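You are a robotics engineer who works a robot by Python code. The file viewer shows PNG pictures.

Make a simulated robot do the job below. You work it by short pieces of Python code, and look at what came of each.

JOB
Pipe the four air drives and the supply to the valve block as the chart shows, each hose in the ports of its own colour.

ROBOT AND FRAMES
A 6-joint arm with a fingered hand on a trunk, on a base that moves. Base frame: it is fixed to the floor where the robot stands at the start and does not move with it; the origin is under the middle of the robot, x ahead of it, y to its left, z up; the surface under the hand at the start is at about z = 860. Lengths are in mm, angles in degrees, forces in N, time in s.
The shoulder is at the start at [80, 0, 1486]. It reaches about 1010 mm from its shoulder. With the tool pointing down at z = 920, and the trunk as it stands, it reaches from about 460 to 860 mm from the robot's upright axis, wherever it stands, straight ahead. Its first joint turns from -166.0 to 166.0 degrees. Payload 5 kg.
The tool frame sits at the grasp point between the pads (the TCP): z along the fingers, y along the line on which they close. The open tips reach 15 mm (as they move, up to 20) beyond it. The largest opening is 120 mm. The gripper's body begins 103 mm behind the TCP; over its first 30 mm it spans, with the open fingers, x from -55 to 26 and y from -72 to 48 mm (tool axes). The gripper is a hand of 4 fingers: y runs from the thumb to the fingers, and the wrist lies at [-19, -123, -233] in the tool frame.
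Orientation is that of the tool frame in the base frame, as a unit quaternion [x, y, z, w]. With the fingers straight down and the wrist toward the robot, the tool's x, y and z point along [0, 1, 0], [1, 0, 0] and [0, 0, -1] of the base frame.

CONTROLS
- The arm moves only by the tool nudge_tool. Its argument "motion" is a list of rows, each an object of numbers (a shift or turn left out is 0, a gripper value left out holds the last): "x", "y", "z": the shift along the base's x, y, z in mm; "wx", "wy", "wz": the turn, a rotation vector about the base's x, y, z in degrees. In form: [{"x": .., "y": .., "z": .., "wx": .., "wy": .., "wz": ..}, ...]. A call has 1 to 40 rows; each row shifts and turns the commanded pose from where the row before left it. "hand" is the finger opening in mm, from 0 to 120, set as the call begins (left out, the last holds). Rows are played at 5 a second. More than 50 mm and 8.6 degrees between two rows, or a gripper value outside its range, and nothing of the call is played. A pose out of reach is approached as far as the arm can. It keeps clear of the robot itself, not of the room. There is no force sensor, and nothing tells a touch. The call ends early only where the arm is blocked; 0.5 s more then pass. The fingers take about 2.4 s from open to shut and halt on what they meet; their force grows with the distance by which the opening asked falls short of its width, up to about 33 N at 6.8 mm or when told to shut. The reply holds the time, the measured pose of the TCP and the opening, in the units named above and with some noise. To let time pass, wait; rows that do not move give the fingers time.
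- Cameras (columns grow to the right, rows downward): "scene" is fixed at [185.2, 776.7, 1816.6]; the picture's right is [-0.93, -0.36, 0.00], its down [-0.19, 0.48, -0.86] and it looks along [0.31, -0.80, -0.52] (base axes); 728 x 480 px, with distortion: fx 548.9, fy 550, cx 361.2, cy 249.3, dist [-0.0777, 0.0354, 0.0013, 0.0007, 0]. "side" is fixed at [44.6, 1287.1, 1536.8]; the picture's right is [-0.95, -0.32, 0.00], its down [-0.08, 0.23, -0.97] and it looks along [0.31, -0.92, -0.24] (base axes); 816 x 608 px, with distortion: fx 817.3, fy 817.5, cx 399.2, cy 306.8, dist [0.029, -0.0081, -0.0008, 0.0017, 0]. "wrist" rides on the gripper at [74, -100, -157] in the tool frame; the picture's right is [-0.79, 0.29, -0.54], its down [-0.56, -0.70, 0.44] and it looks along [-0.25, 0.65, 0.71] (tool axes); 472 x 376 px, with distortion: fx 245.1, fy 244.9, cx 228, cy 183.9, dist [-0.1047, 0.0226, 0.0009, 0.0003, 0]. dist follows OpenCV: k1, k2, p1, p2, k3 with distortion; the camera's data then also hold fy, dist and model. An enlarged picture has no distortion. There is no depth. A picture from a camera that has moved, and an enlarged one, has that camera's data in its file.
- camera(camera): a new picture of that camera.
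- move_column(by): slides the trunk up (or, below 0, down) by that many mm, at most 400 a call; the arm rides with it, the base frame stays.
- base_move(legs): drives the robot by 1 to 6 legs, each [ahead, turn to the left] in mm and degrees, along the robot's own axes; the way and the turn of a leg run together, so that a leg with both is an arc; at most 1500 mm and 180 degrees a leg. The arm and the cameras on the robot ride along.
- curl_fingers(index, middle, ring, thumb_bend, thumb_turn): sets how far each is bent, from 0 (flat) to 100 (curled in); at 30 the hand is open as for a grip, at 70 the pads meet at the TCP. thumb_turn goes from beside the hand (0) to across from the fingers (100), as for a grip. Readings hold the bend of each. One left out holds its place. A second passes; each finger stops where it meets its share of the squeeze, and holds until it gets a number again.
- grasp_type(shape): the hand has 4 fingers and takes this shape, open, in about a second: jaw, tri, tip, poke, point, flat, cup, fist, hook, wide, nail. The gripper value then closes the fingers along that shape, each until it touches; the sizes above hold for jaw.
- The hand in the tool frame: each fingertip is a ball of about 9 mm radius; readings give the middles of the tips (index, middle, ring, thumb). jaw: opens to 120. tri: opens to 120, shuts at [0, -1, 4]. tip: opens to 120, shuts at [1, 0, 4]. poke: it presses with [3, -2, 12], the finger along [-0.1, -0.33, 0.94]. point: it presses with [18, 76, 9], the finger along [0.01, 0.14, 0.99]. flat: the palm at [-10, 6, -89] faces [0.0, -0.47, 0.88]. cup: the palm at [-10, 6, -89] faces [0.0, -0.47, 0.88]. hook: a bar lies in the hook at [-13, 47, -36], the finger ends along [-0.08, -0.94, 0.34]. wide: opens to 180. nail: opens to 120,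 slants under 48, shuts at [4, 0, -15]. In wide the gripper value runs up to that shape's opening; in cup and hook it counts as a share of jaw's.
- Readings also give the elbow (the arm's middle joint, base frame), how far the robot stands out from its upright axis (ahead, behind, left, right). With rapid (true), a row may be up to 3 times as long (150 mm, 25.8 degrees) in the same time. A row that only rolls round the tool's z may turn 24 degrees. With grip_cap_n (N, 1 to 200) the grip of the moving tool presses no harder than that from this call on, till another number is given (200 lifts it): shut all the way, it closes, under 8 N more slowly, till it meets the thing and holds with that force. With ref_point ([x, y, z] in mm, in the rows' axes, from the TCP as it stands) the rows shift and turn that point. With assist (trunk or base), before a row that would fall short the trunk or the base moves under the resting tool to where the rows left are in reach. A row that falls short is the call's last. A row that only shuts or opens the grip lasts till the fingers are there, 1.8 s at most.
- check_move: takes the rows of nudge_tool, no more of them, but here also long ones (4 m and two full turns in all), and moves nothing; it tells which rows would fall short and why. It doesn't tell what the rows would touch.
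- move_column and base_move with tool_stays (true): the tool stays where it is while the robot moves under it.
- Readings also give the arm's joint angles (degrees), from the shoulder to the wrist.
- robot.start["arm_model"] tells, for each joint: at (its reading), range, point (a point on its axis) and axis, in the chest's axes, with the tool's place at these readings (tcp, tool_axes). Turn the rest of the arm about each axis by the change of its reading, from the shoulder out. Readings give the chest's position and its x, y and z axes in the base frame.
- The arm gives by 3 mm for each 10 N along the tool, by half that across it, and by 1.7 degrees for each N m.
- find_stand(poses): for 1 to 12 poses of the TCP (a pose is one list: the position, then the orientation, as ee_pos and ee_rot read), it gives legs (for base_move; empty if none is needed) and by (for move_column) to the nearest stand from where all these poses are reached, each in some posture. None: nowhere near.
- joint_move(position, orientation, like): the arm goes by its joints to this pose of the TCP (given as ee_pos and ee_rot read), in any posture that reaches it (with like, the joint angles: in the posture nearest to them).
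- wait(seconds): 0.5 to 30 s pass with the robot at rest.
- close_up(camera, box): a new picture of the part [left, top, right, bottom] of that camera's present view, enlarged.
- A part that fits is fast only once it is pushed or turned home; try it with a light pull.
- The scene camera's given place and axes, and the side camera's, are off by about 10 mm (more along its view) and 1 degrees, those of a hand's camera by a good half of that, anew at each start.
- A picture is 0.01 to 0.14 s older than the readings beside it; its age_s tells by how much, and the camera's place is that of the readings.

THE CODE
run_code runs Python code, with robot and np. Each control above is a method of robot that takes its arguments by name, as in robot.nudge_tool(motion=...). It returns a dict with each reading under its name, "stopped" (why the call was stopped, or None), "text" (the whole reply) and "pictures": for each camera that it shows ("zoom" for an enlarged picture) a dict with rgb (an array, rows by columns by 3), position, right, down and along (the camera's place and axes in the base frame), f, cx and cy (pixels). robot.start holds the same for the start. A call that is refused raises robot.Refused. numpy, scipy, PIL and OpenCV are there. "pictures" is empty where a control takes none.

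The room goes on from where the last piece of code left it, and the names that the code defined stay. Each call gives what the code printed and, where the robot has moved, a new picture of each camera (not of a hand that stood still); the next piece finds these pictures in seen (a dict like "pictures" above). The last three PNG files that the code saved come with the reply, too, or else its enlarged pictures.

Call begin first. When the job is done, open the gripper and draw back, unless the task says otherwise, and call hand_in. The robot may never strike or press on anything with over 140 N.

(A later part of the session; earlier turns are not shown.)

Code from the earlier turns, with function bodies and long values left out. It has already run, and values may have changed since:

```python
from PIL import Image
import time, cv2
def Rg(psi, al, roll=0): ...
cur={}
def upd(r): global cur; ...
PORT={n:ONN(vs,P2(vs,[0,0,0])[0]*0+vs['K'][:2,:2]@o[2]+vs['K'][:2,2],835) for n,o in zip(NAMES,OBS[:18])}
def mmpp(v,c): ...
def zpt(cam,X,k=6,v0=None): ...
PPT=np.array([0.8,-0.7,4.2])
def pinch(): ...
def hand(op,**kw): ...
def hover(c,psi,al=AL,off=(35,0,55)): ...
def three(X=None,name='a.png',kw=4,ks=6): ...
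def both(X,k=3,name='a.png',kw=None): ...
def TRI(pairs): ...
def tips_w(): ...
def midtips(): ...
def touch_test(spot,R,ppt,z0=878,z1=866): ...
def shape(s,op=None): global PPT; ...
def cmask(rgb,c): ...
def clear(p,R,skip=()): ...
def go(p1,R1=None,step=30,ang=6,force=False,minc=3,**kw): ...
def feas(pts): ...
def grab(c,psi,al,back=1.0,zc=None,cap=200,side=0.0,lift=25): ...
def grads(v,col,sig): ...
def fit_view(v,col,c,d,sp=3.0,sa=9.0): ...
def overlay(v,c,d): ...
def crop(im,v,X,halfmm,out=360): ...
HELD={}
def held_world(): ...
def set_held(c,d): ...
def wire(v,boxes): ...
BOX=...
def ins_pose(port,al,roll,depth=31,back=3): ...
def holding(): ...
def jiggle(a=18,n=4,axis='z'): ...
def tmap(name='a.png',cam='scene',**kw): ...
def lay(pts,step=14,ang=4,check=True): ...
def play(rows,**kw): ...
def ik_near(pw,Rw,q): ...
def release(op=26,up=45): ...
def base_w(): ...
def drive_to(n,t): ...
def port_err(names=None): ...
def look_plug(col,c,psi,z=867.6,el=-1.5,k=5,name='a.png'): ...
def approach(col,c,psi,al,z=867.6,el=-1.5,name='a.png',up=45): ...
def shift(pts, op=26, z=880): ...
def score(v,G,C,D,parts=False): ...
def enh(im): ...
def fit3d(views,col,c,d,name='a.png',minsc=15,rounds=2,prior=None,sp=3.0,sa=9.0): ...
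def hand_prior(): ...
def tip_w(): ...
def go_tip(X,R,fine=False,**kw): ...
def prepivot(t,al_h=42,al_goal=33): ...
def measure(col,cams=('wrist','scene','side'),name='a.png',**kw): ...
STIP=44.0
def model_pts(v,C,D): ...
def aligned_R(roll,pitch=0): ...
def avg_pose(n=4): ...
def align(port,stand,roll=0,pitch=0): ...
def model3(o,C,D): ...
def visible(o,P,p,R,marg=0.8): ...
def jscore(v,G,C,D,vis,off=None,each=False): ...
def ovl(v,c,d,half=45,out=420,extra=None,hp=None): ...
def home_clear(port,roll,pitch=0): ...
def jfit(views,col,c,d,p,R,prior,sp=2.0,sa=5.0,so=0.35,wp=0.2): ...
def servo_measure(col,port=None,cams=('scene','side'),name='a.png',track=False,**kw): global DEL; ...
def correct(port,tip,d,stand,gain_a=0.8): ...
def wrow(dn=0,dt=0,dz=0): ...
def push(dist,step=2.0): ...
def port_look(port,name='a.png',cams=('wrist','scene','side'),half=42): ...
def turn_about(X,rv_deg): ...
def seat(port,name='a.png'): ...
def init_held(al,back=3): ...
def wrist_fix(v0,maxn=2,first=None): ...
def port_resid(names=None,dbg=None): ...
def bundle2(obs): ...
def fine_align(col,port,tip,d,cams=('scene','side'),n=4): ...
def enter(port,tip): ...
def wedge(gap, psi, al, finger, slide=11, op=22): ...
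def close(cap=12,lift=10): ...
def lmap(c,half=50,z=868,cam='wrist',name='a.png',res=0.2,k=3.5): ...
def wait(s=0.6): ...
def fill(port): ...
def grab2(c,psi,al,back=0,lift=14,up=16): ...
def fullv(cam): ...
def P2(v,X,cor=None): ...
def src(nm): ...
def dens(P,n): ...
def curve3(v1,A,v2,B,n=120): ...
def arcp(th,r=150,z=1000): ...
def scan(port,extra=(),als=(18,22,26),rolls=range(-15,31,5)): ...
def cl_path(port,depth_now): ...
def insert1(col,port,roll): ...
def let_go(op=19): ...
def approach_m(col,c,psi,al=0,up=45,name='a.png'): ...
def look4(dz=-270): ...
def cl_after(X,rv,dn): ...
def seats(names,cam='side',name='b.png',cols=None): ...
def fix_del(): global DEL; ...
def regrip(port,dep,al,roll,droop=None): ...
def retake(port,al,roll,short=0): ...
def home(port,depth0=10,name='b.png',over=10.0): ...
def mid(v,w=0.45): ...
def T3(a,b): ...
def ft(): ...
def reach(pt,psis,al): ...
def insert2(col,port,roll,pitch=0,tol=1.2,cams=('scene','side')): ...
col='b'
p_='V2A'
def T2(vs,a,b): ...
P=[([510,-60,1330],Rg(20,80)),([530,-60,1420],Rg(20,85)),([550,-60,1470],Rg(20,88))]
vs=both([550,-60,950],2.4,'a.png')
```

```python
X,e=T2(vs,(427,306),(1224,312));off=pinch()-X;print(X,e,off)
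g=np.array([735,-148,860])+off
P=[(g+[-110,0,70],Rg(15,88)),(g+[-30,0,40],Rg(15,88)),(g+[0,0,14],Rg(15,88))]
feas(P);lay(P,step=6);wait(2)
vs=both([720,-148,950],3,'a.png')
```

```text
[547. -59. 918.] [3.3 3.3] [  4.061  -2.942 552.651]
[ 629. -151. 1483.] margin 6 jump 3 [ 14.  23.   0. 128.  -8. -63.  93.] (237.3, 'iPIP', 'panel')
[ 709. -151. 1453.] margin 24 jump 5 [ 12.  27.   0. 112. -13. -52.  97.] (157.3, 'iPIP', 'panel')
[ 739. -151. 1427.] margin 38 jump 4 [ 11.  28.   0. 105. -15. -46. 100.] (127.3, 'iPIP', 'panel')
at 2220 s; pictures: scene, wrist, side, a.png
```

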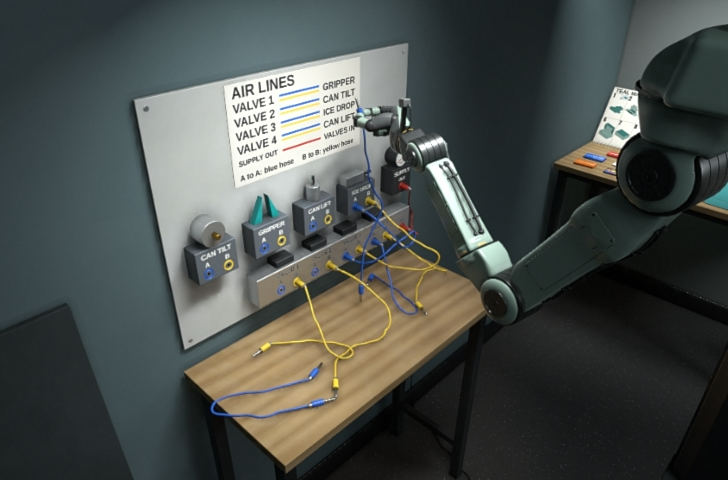

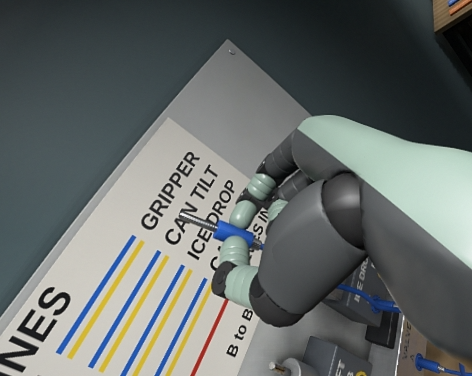

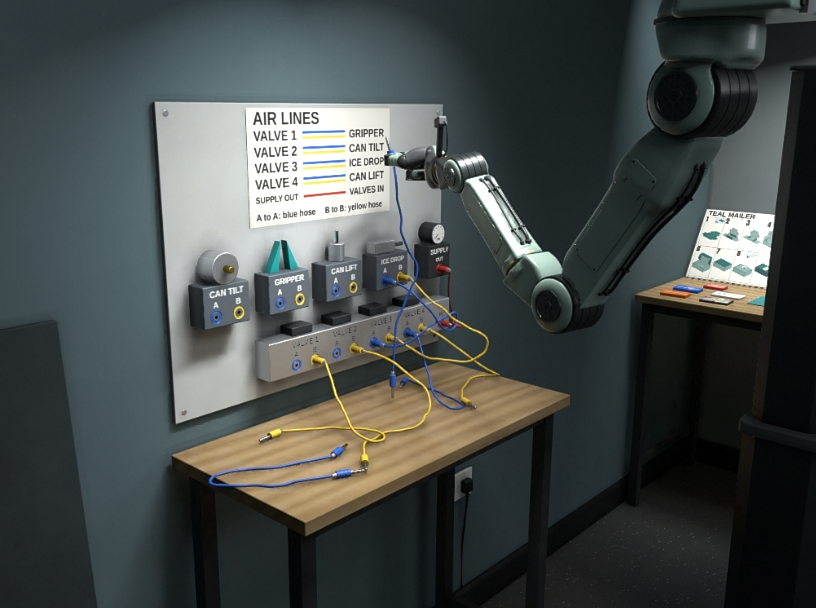

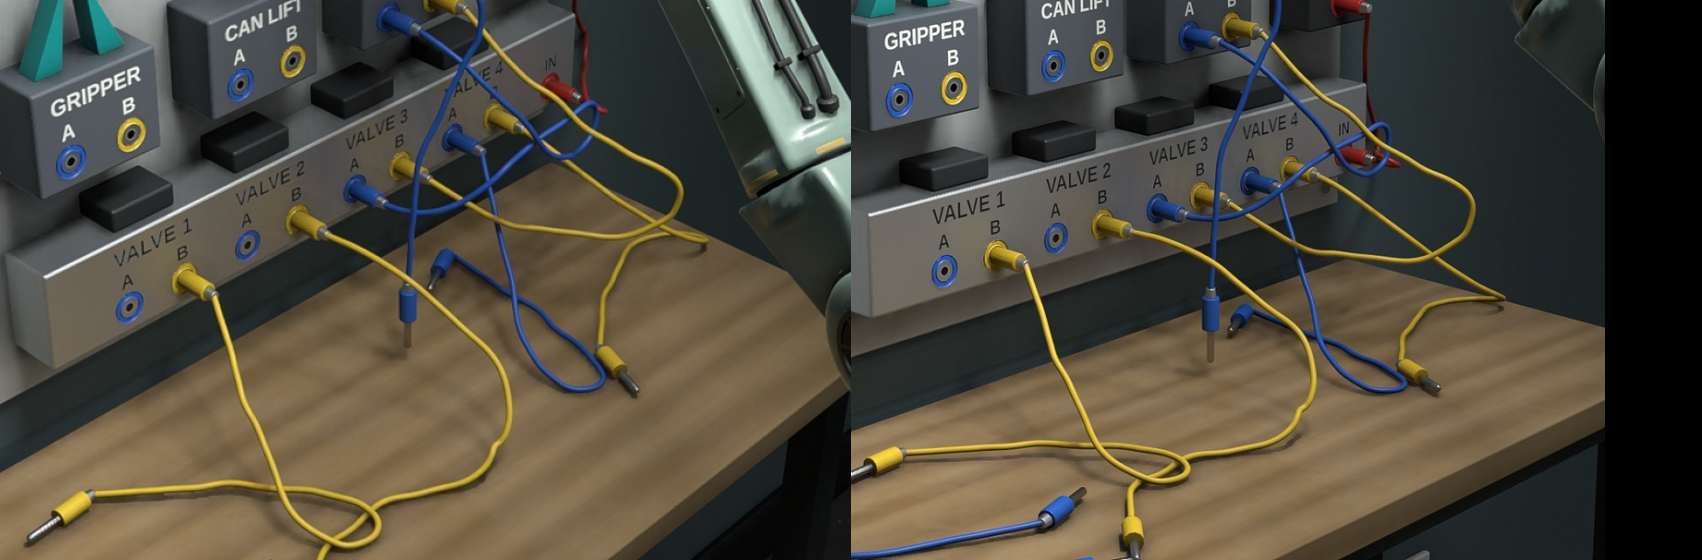

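```python
P=[(g+[-6,0,-4],Rg(15,88)),(g+[-60,-5,-16],Rg(15,88)),(g+[-130,-15,-70],Rg(12,80)),([570,-165,1260],Rg(8,65)),([570,-120,1160],Rg(5,45))]
feas(P);lay(P,step=6);wait(1)
vs=both([650,-120,950],2.6,'a.png')
```

```text
[ 733. -151. 1409.] margin 42 jump 2 [ 11.  26.   0. 105. -15. -44. 100.] (133.3, 'iPIP', 'panel')
[ 679. -156. 1397.] margin 32 jump 5 [ 13.  19.   0. 115. -12. -45.  97.] (160.3, 'iPIP', 'panel')
[ 609. -166. 1343.] margin 23 jump 3 [ 15.   9.   0. 124. -12. -52.  93.] (205.0, 'rPIP', 'icetop')
[ 570 -165 1260] margin 21 jump 3 [ 13.   3.   0. 126. -19. -61.  90.] (243.4, 'rPIP', 'plugiceA')
[ 570 -120 1160] margin 21 jump 4 [  3.   5.   0. 117. -32. -76.  92.] (219.1, 'iPIP', 'plugiceA')
at 2235 s; pictures: scene, wrist, side, a.png
```

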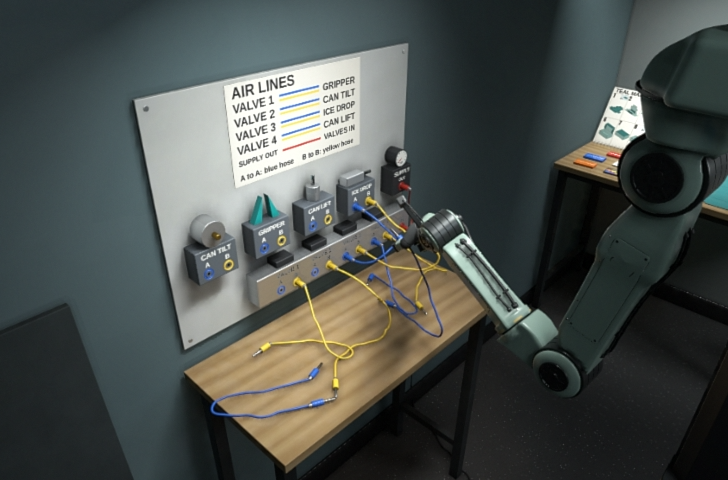

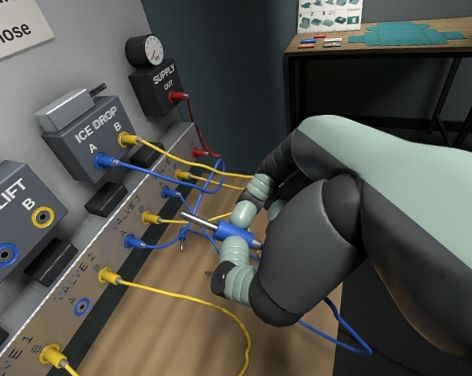

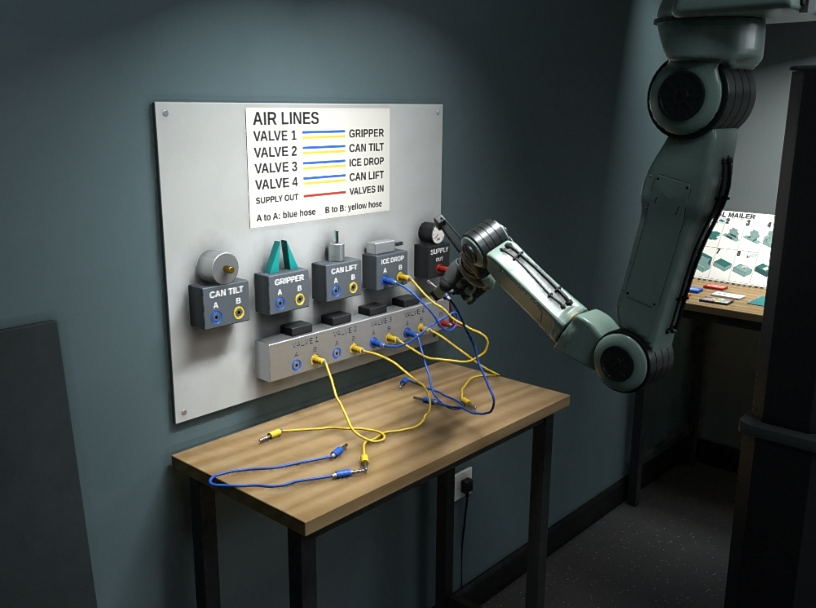

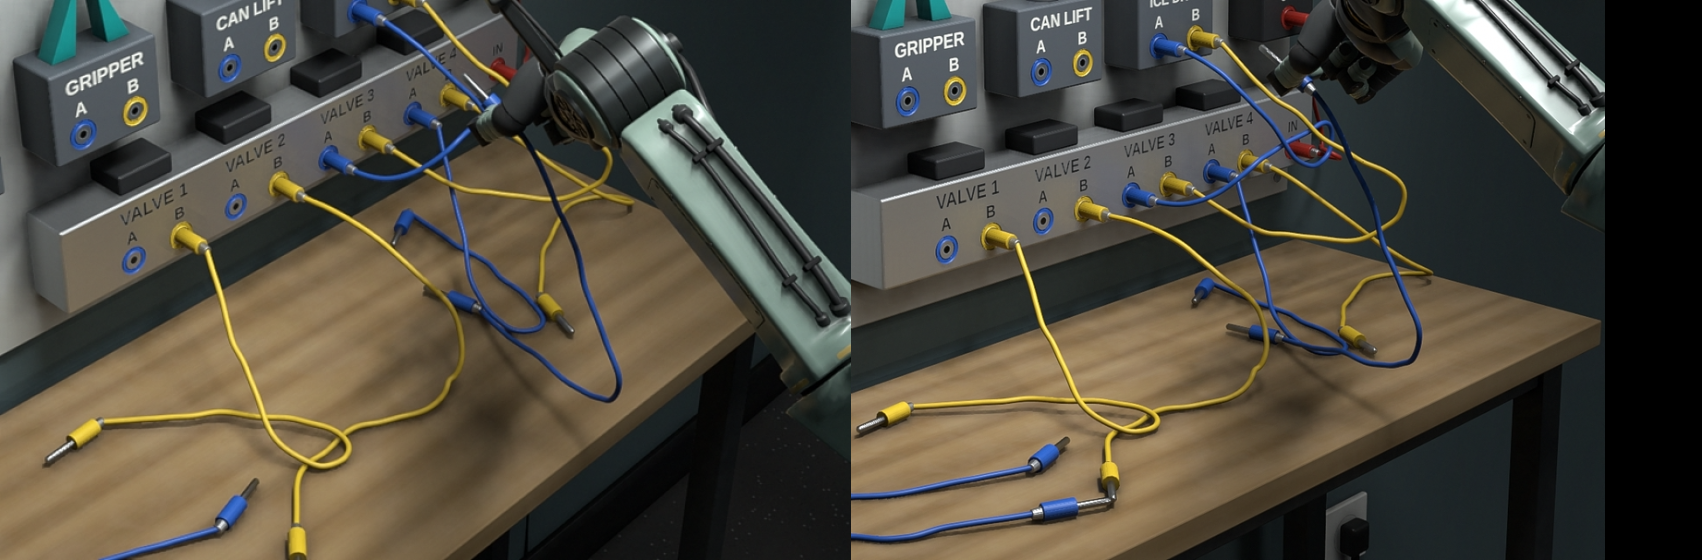

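```python
upd(robot.base_move(legs=[[80,0]],tool_stays=True));print(base_w())
lay([([680,-70,1060],Rg(5,28))],step=7)
go_tip(PORT[p_]+[-42,0,0],Rg(0,23,0),step=7);wait(0.8)
tip,d,vv=servo_measure(col,p_,sp=2.5,sa=6)
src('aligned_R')
for pitch in (0,3,5,7):
    R=aligned_R(0,pitch)
    print(pitch,[(dep,clear(PORT[p_]+[dep,0,0]-R@(HELD['c']+HELD['d']*STIP),R)) for dep in (0,10,15)])
```

```text
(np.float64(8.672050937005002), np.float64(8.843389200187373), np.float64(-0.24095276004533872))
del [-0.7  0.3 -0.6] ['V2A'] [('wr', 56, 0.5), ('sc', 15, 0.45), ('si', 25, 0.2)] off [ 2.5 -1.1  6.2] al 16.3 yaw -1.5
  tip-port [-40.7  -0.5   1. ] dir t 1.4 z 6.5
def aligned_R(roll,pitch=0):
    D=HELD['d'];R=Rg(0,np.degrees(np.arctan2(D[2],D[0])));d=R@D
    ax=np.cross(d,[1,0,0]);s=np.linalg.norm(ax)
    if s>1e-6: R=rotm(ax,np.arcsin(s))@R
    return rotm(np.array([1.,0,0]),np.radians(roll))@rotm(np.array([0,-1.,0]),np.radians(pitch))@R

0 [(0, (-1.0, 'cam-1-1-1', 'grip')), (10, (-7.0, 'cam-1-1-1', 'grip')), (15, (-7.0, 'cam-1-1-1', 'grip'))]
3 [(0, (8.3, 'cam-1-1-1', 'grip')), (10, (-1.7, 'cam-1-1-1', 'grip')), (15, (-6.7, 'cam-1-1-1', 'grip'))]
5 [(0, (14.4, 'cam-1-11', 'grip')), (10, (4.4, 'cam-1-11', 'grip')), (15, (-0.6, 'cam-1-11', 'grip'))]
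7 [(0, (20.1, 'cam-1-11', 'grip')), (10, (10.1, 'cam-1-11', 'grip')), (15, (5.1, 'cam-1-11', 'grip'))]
at 2246 s; pictures: scene, wrist, side, a.png
```

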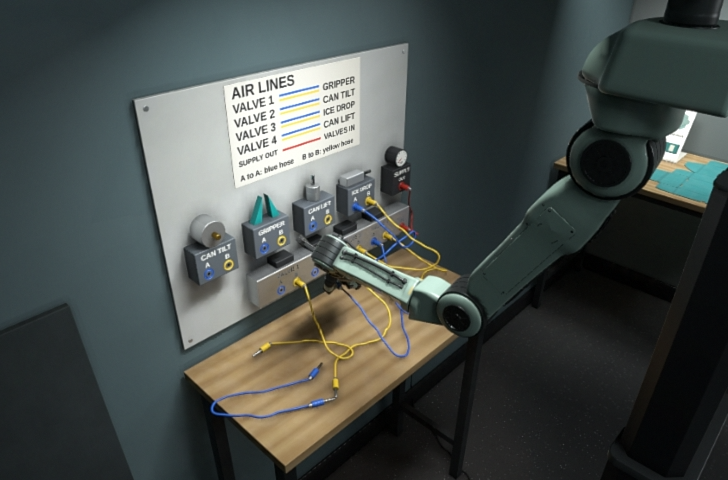

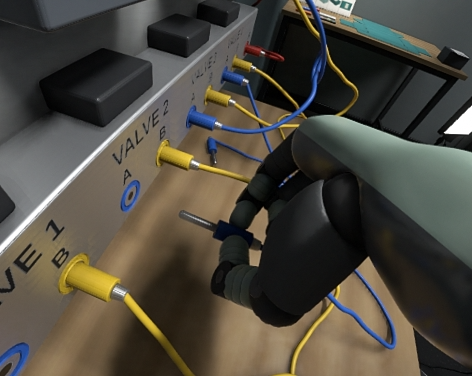

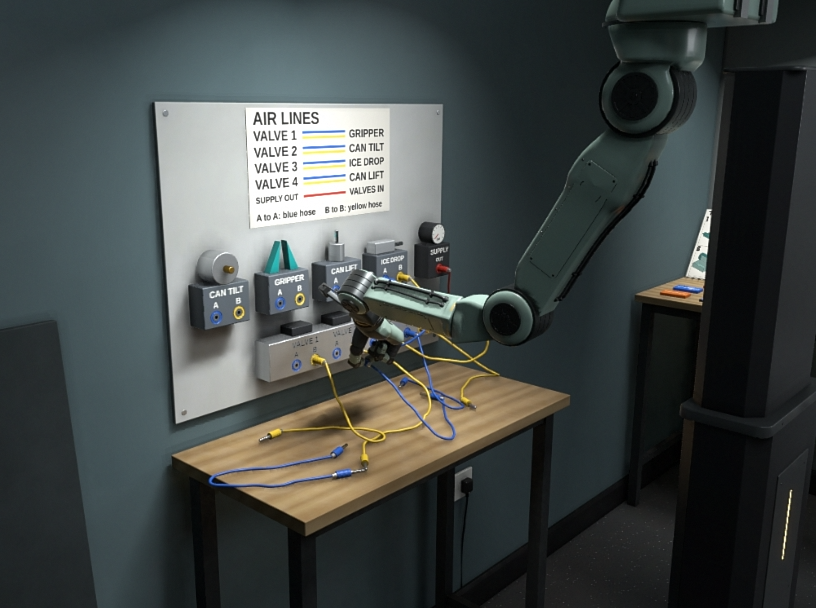

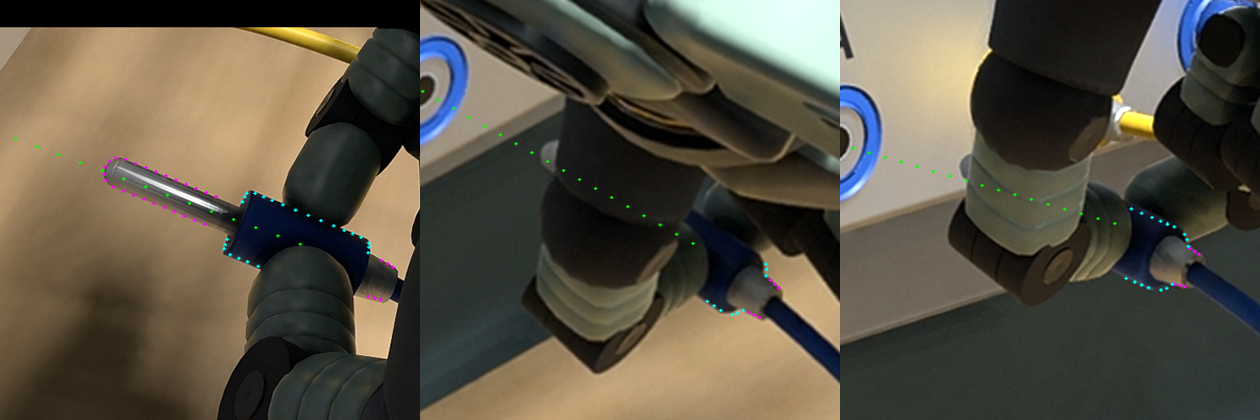

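```python
dep=insert2(col,p_,0,pitch=7);print(dep)
```

```text
del [-0.8  0.3 -0.4] ['V2A'] [('wr', 58, 0.47), ('sc', 16, 0.27), ('si', 31, 0.13)] off [ 2.5 -0.4  5.3] al 16.6 yaw -1.6
  tip-port [-13.7  -2.4  -0.3] dir t -0.2 z 6.6
del [-0.2  0.1 -0.1] ['V2A'] [('wr', 57, 0.49), ('sc', 16, 0.29), ('si', 30, 0.17)] off [ 1.7 -1.2  5.6] al 16.5 yaw -1.7
  tip-port [-7.   0.4  0.7] dir t 0.3 z 7.1
del [ 0.7 -0.6  0.6] ['V2A'] [('wr', 57, 0.48), ('sc', 18, 0.2), ('si', 25, 0.22)] off [ 0.6 -2.   6. ] al 16.4 yaw -1.5
  tip-port [-5.3  0.5  1.1] dir t 0.1 z 7.2
del [ 0.   0.1 -0. ] ['V2A'] [('wr', 57, 0.49), ('sc', 18, 0.24), ('si', 24, 0.21)] off [ 0.8 -1.9  5.7] al 16.3 yaw -1.5
  tip-port [-5.2  0.1 -0.8] dir t 0.1 z 7.3
True 6.9 [(10, (9.5, 'cam-1-11', 'grip')), (20, (-0.5, 'cam-1-11', 'grip')), (30, (-7.0, 'cam-1-1-1', 'grip')), (33, (-7.0, 'cam-1-1-1', 'grip'))]
push 15.248013211380112 moved [10.   1.4 -2.6] rot [-0.1 -0.  -0. ] 6.1 [5.4, 11.5, -14.9] [-0.3, -16.2, -17.1]
depth 4.717697434363004
4.717697434363004
at 2256 s; pictures: scene, wrist, side, a.png, b.png
```

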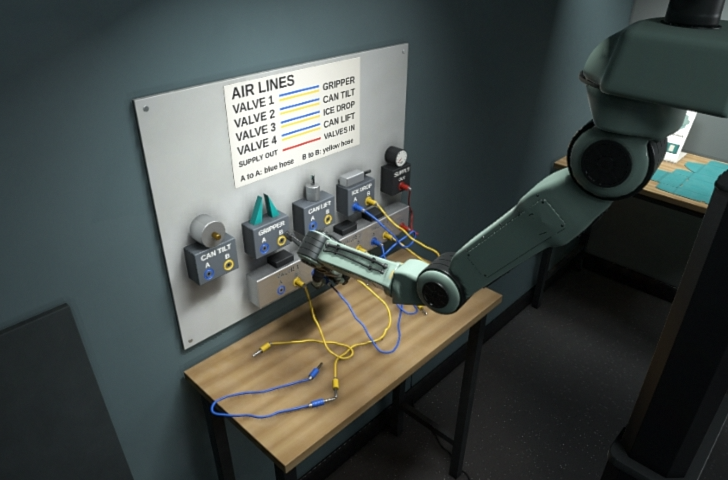

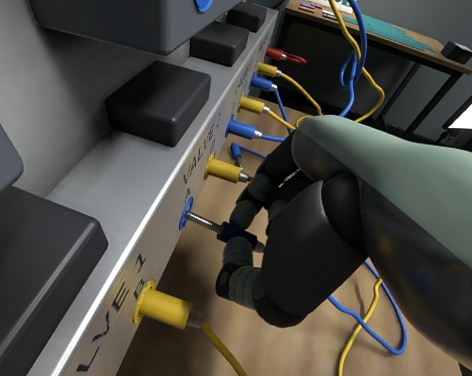

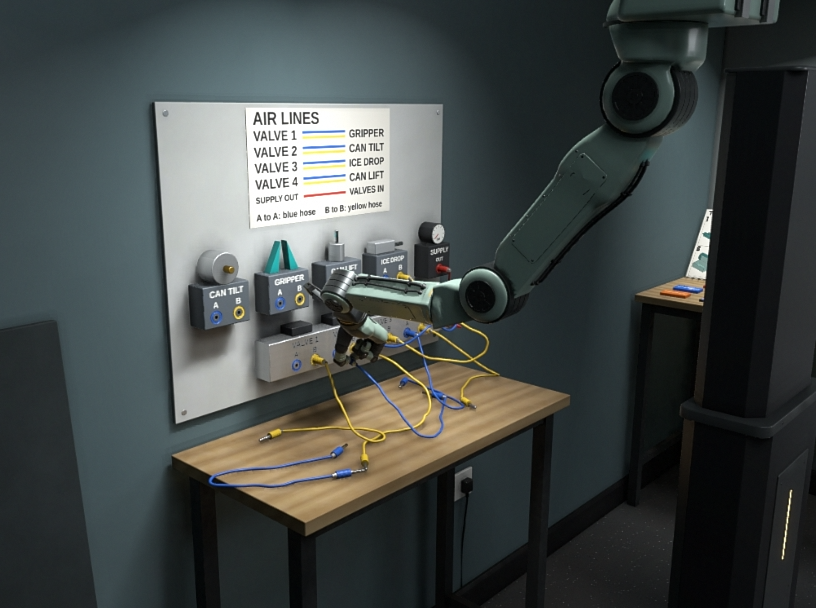

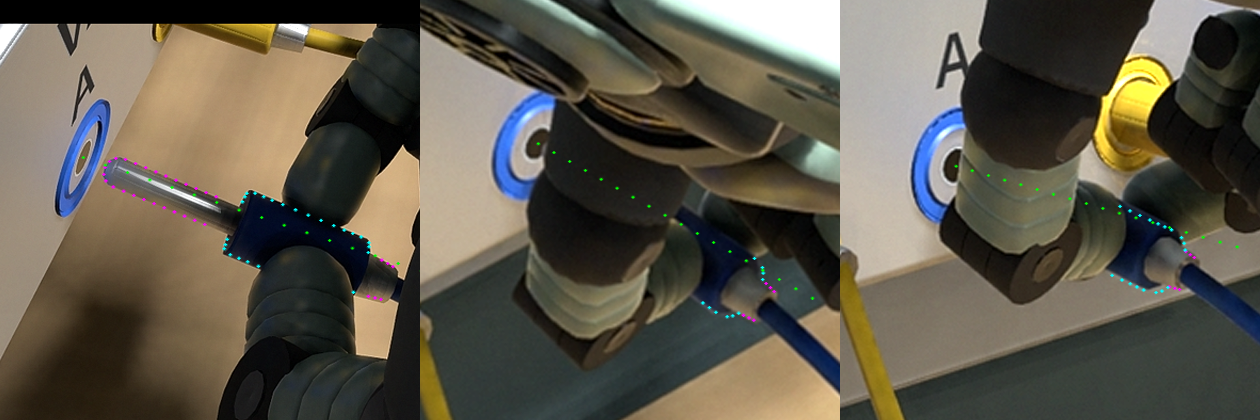

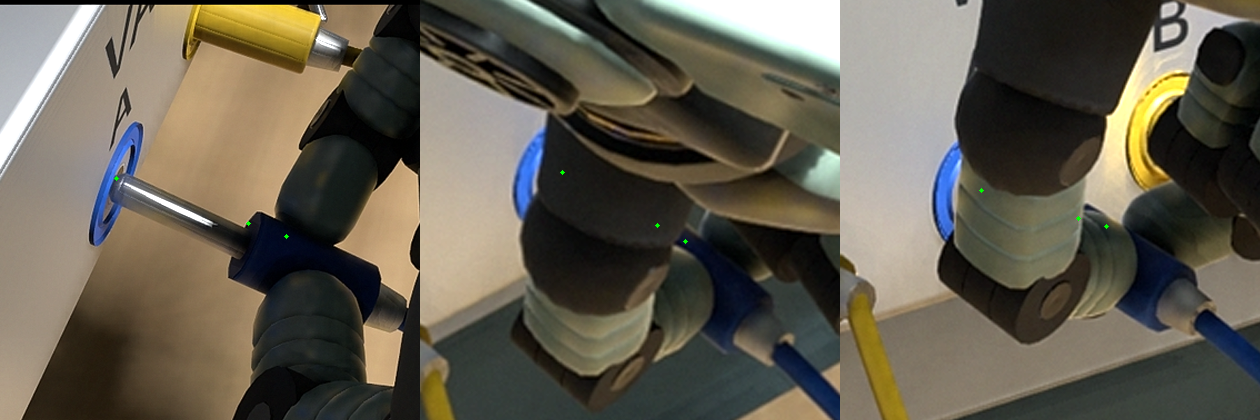

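```python
push(-19);wait(0.6)
tip,d,vv=servo_measure(col,p_,sp=2.0,sa=5);print(cur['opening'],cur['fingertips'])
```

```text
push -19 moved [-13.9  -0.4   2.9] rot [ 0.   0.1 -0.1] 6.9 [4.2, 9.9, -15.5] [4.1, -15.7, -16.9]
del [-0.7 -0.7  0.2] ['V2A'] [('wr', 55, 0.54), ('sc', 19, 0.23), ('si', 30, 0.21)] off [ 0.5 -2.2  6.5] al 11.6 yaw 4.0
  tip-port [-10.6  -3.6   2.5] dir t -5.5 z 11.8
6.9 [[4.2, 9.9, -15.5], [-11.6, -1.7, -70.0], [-32.9, -5.4, -77.8], [4.1, -15.7, -16.9]]
at 2260 s; pictures: scene, wrist, side, a.png
```

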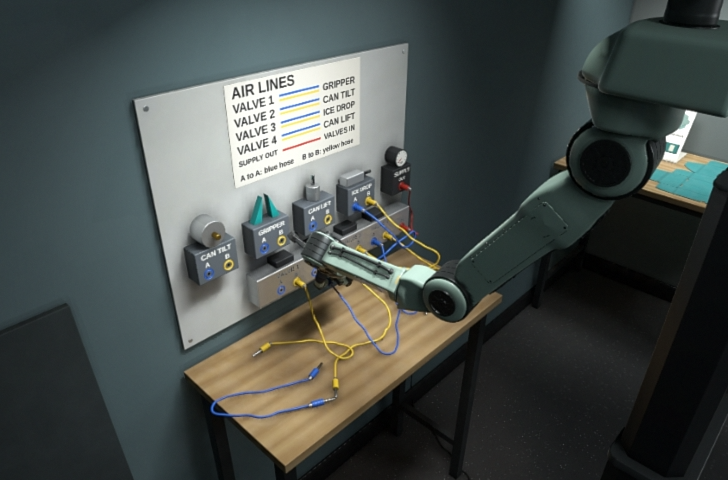

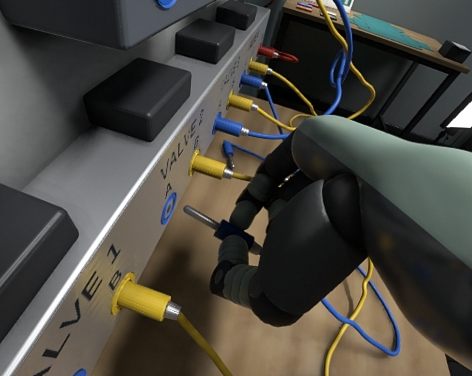

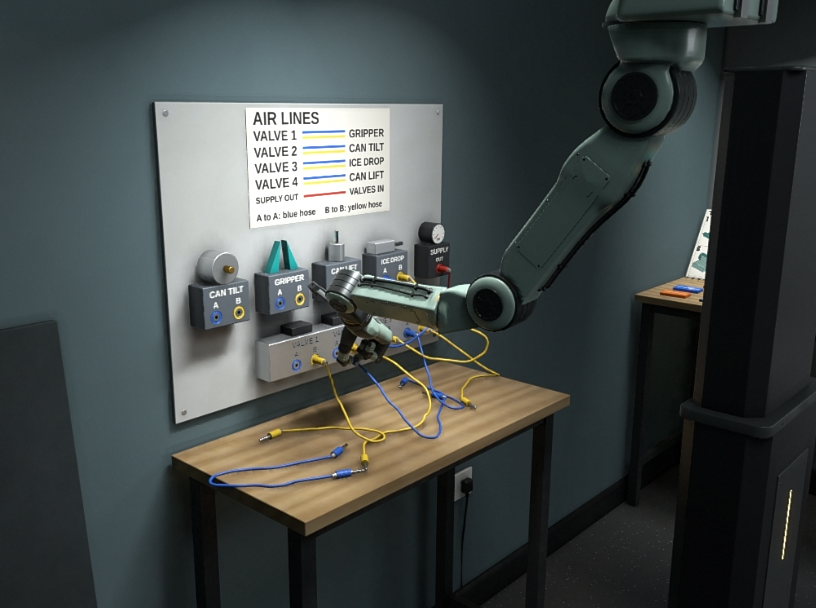

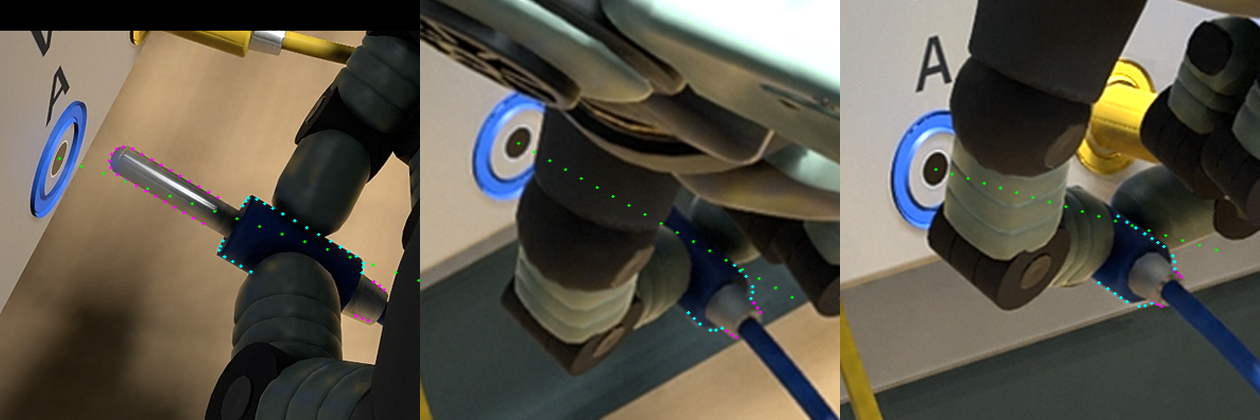

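```python
push(-25)
for k in ['valve','grip','lift','table']: print(k,BOX[k])
zb=BOX['valve'][0][2];nf=PORT['V2A'][0]
for al in (25,32,38):
  for t in (-40,-30,-50):
    R=Rg(4,al)
    out=[]
    for dz in (0,8,16):
        X=np.array([nf+9,t,zb-7+dz]);p=X-R@(HELD['c']+HELD['d']*STIP);out.append(clear(p,R))
    print(al,t,out)
for al in (20,26,32):
    R=Rg(90,al);print(al,clear(np.array([560,0,869+al*0.06])-R@PPT,R))
v=zpt('side',[nf,-40,zb],6);im=np.ascontiguousarray(v['rgb'])
for t in range(-120,60,20):
    u=P2(v,np.array([nf,t,zb]))[0];cv2.circle(im,(int(u[0]),int(u[1])),2,(0,255,0),-1)
Image.fromarray(im).save('a.png')
```

```text
push -25 moved [-25.5   0.3  -0.9] rot [0. 0. 0.] 7.6 [4.2, 9.9, -15.5] [4.1, -15.7, -16.9]
valve ([813.3, -447, 971.5], [900, 153, 1054])
grip ([814.3, 39, 1116], [900, 147, 1199])
lift ([814.3, -121, 1116], [900, -13, 1199])
table ([463, -477, 800], [865, 367, 860])
25 -40 [(-1.9, 'iPIP', 'plugV2B'), (-1.6, 'iPIP', 'plugV2B'), (2.9, 'iPIP', 'plugV2B')]
25 -30 [(-1.9, 'iPIP', 'plugV2B'), (-1.6, 'iPIP', 'plugV2B'), (2.9, 'iPIP', 'plugV2B')]
25 -50 [(1.3, 'iPIP', 'plugV2B'), (1.4, 'iPIP', 'plugV2B'), (5.1, 'iPIP', 'plugV2B')]
32 -40 [(1.0, 'iPIP', 'plugV2B'), (1.0, 'iPIP', 'plugV2B'), (1.3, 'iPIP', 'plugV2B')]
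32 -30 [(1.0, 'iPIP', 'plugV2B'), (1.0, 'iPIP', 'plugV2B'), (1.3, 'iPIP', 'plugV2B')]
32 -50 [(3.6, 'iPIP', 'plugV2B'), (3.6, 'iPIP', 'plugV2B'), (3.9, 'iPIP', 'plugV2B')]
38 -40 [(4.0, 'iPIP', 'plugV2B'), (2.8, 'iPIP', 'plugV2B'), (2.8, 'iPIP', 'plugV2B')]
38 -30 [(4.0, 'iPIP', 'plugV2B'), (2.8, 'iPIP', 'plugV2B'), (2.8, 'iPIP', 'plugV2B')]
38 -50 [(6.2, 'iPIP', 'plugV2B'), (5.1, 'iPIP', 'plugV2B'), (5.1, 'iPIP', 'plugV2B')]
20 (13.0, 'rPIP', 'table')
26 (8.4, 'rPIP', 'table')
32 (3.6, 'rPIP', 'table')
at 2263 s; pictures: scene, wrist, side, a.png
```

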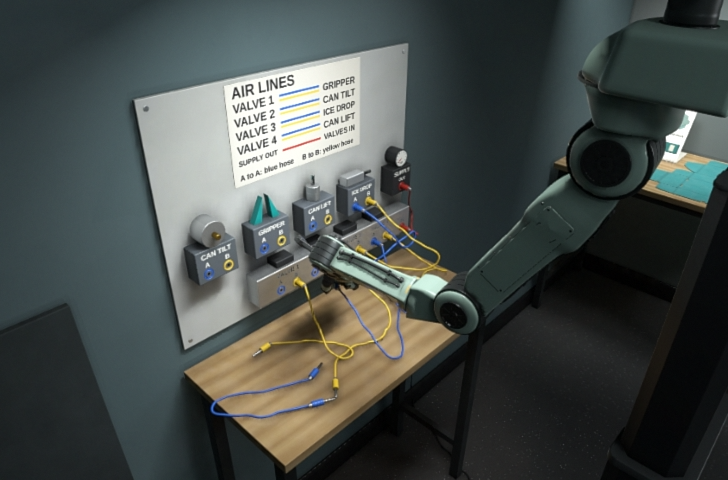

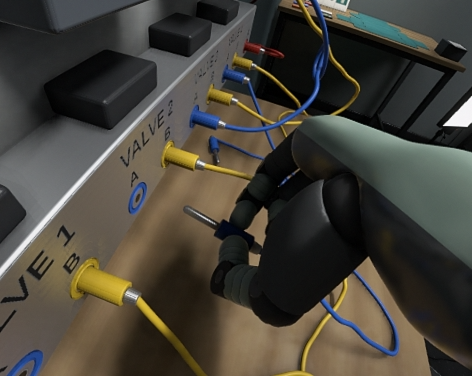

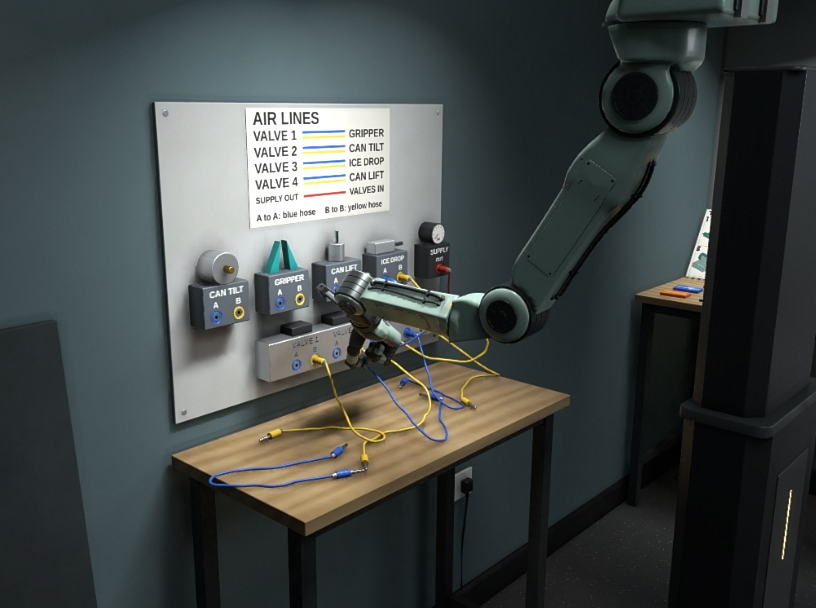

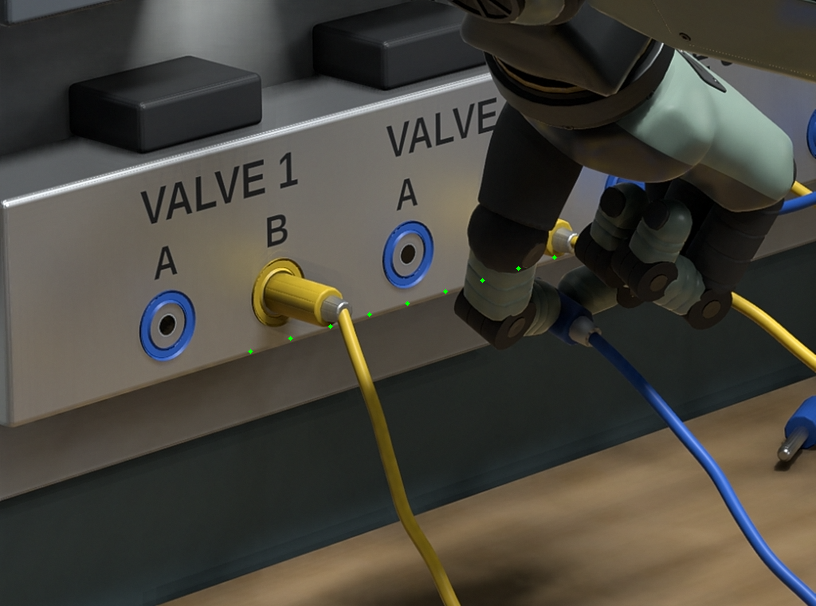

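```python
R=Rg(4,30);nf=814.3;zb=1116
for dz in (0,8,16):
    X=np.array([nf+10,-55,zb-8+dz]);p=X-R@(HELD['c']+HELD['d']*STIP);print(clear(p,R))
go_tip([nf-40,-45,1040],R,step=7)
go_tip([nf-20,-55,zb-9],R,step=7,fine=True);wait(0.5)
tip,d,vv=servo_measure(col,None,sp=1.5,sa=3);print(tip,d)
v=zpt('side',[nf,-55,zb],6);im=np.ascontiguousarray(v['rgb'])
for t in range(-120,-10,20):
    u=P2(v,np.array([nf,t,zb]))[0];cv2.circle(im,(int(u[0]),int(u[1])),2,(0,255,0),-1)
Image.fromarray(im).save('b.png')
```

```text
(36.5, 'iPIP', 'lift')
(36.5, 'iPIP', 'lift')
(36.5, 'iPIP', 'lift')
del [ 0.7 -0.4  0.8] ['liftA', 'liftB'] [('wr', 58, 0.61), ('sc', 25, 0.49), ('si', 28, 0.27)] off [-0.3 -1.8  4. ] al 9.2 yaw 0.5
[ 792.32   -52.561 1111.231] [0.933 0.058 0.356]
at 2271 s; pictures: scene, wrist, side, a.png, b.png
```

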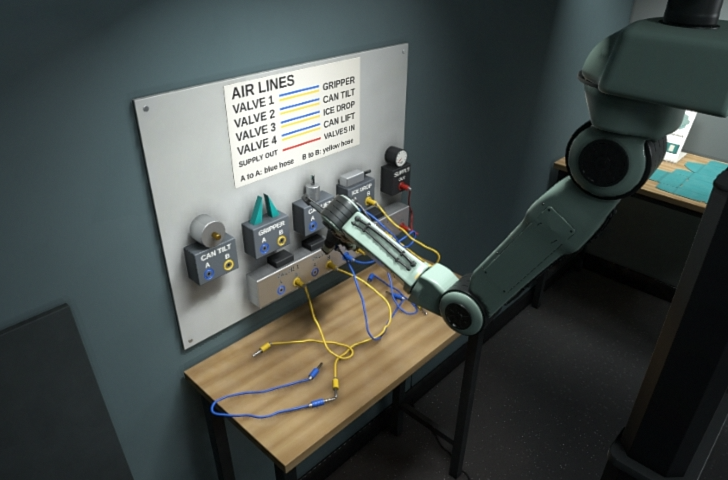

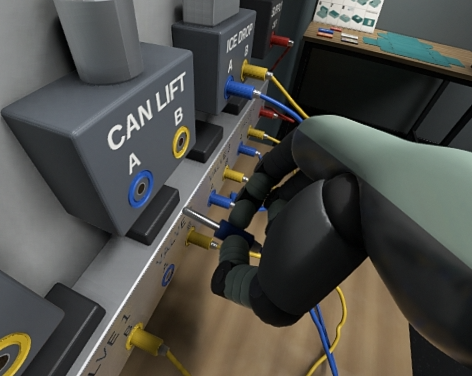

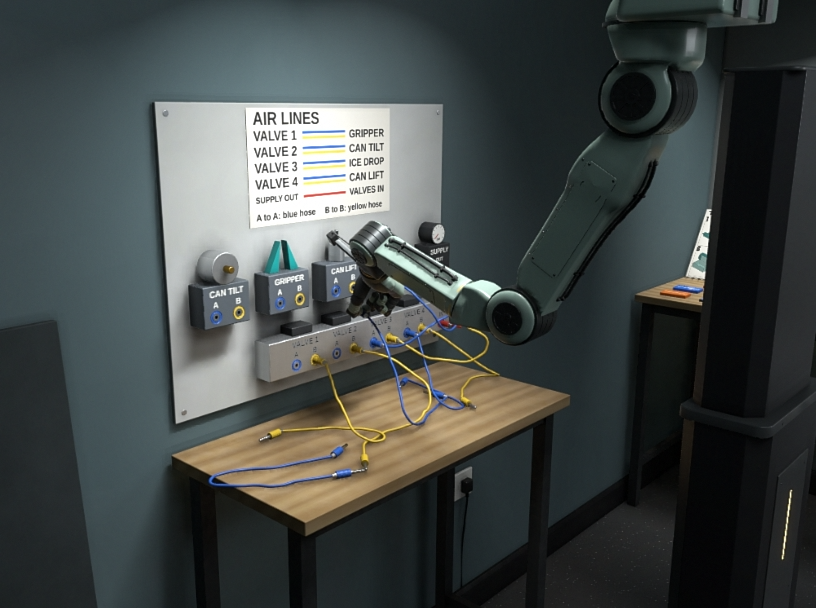

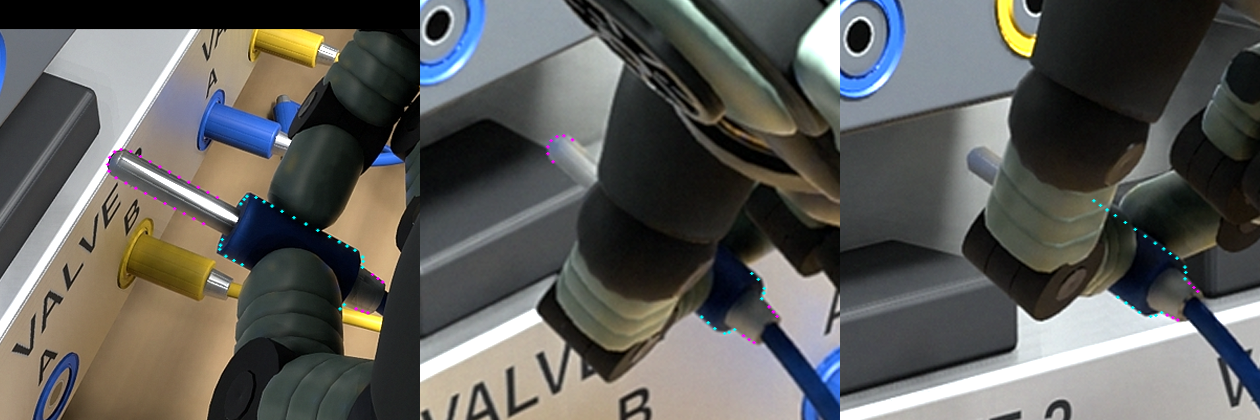

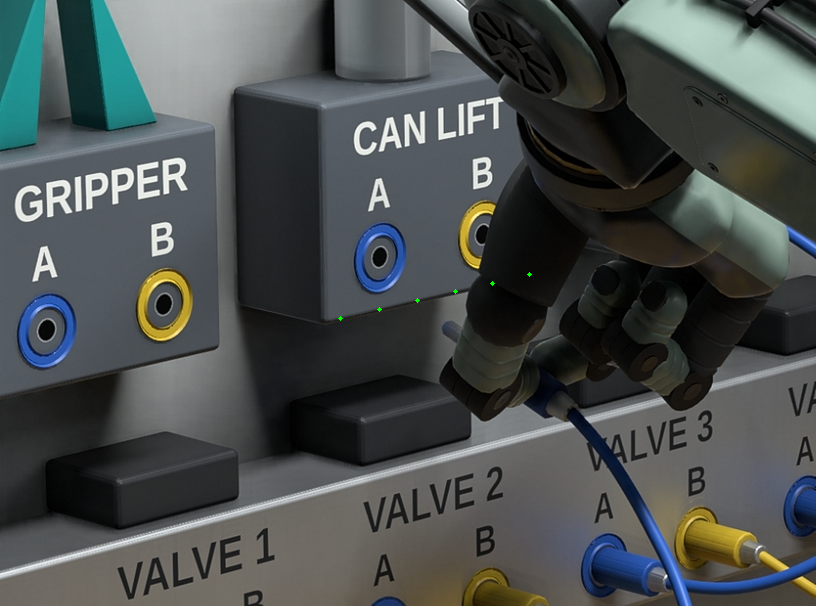

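```python
play([wrow(0,0,-4)]+[wrow(8,0,0)]*4+[{}]);wait(0.3)
p0=pinch()
play([wrow(-0.3,0,2)]*8+[{}]);wait(0.5);print(pinch()-p0,cur['opening'])
D=HELD['d'];HELD['d']=np.array([np.cos(np.radians(22)),D[1],np.sin(np.radians(22))])
tip,d,vv=servo_measure(col,None,sp=2,sa=8);print(tip,d)
```

```text
[-2.042  0.669 17.696] 6.3
del [-1.1 -0.7 -0. ] ['liftA'] [('wr', 55, 0.37), ('sc', 24, 0.31), ('si', 29, 0.37)] off [ 1.8 -2.1  7.9] al 21.9 yaw 0.0
[ 825.605  -52.121 1111.605] [0.987 0.068 0.142]
at 2276 s; pictures: scene, wrist, side, a.png
```

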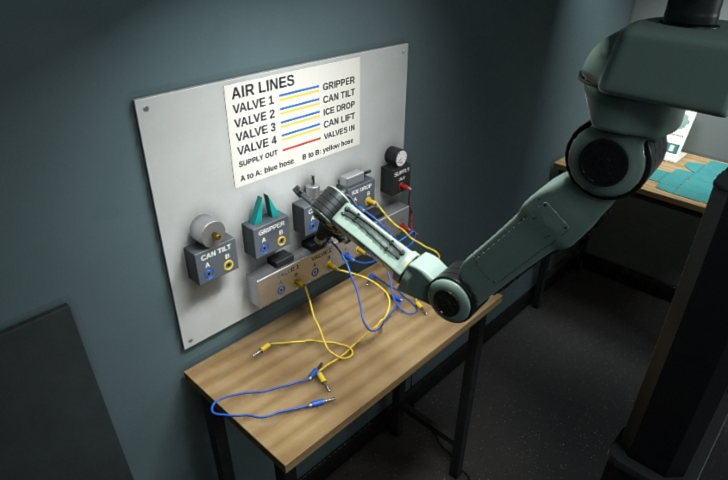

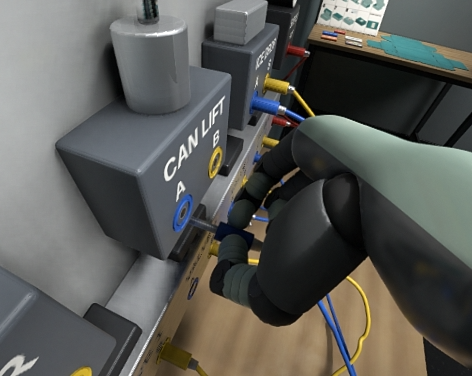

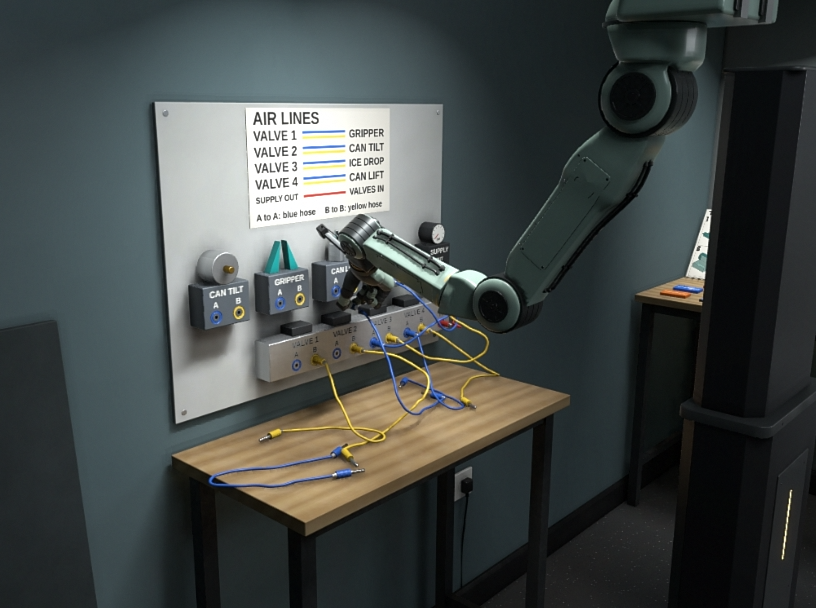

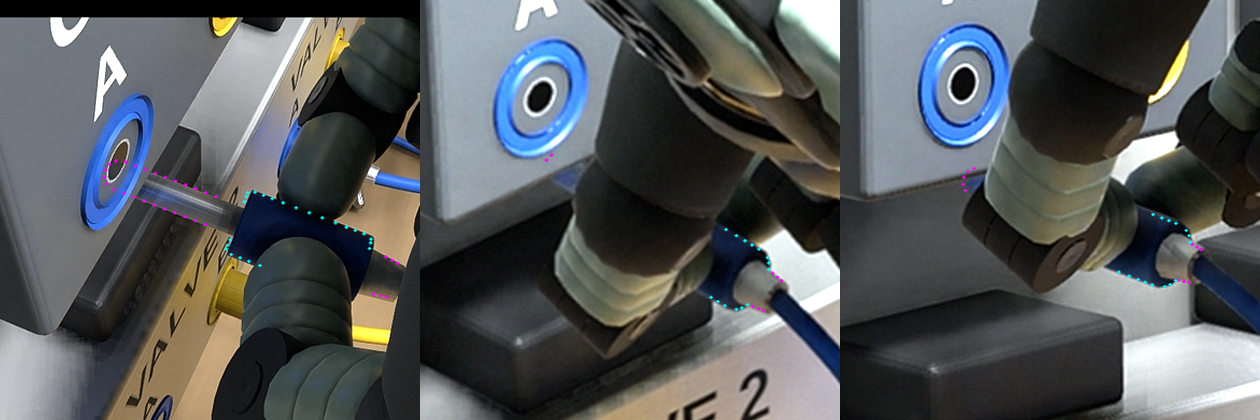

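```python
play([wrow(0,0,-2.5)]*2+[wrow(-8,0,0)]*6+[{}]);wait(0.3);print(cur['opening'])
go_tip(PORT[p_]+[-36,0,0],Rg(0,25,0),step=7);wait(0.8)
tip,d,vv=servo_measure(col,p_,sp=2.5,sa=6);print(cur['opening'])
for pitch in (0,3,5):
    R=aligned_R(0,pitch)
    print(pitch,[(dep,clear(PORT[p_]+[dep,0,0]-R@(HELD['c']+HELD['d']*STIP),R)) for dep in (0,10,15)])
```

```text
6.3
del [ 0.3  0.7 -0.3] ['V2A'] [('wr', 58, 0.5), ('sc', 12, 0.44), ('si', 26, 0.23)] off [-0.2 -0.7  5.2] al 20.5 yaw -0.6
  tip-port [-38.9  -0.1   1.7] dir t 0.7 z 4.8
6.3
0 [(0, (10.8, 'cam-1-11', 'grip')), (10, (0.8, 'cam-1-11', 'grip')), (15, (-4.2, 'cam-1-11', 'grip'))]
3 [(0, (19.6, 'cam-1-11', 'grip')), (10, (9.6, 'cam-1-11', 'grip')), (15, (4.6, 'cam-1-11', 'grip'))]
5 [(0, (23.8, 'iPIP', 'plugV2B')), (10, (15.5, 'cam-1-11', 'grip')), (15, (10.5, 'cam-1-11', 'grip'))]
at 2283 s; pictures: scene, wrist, side, a.png
```

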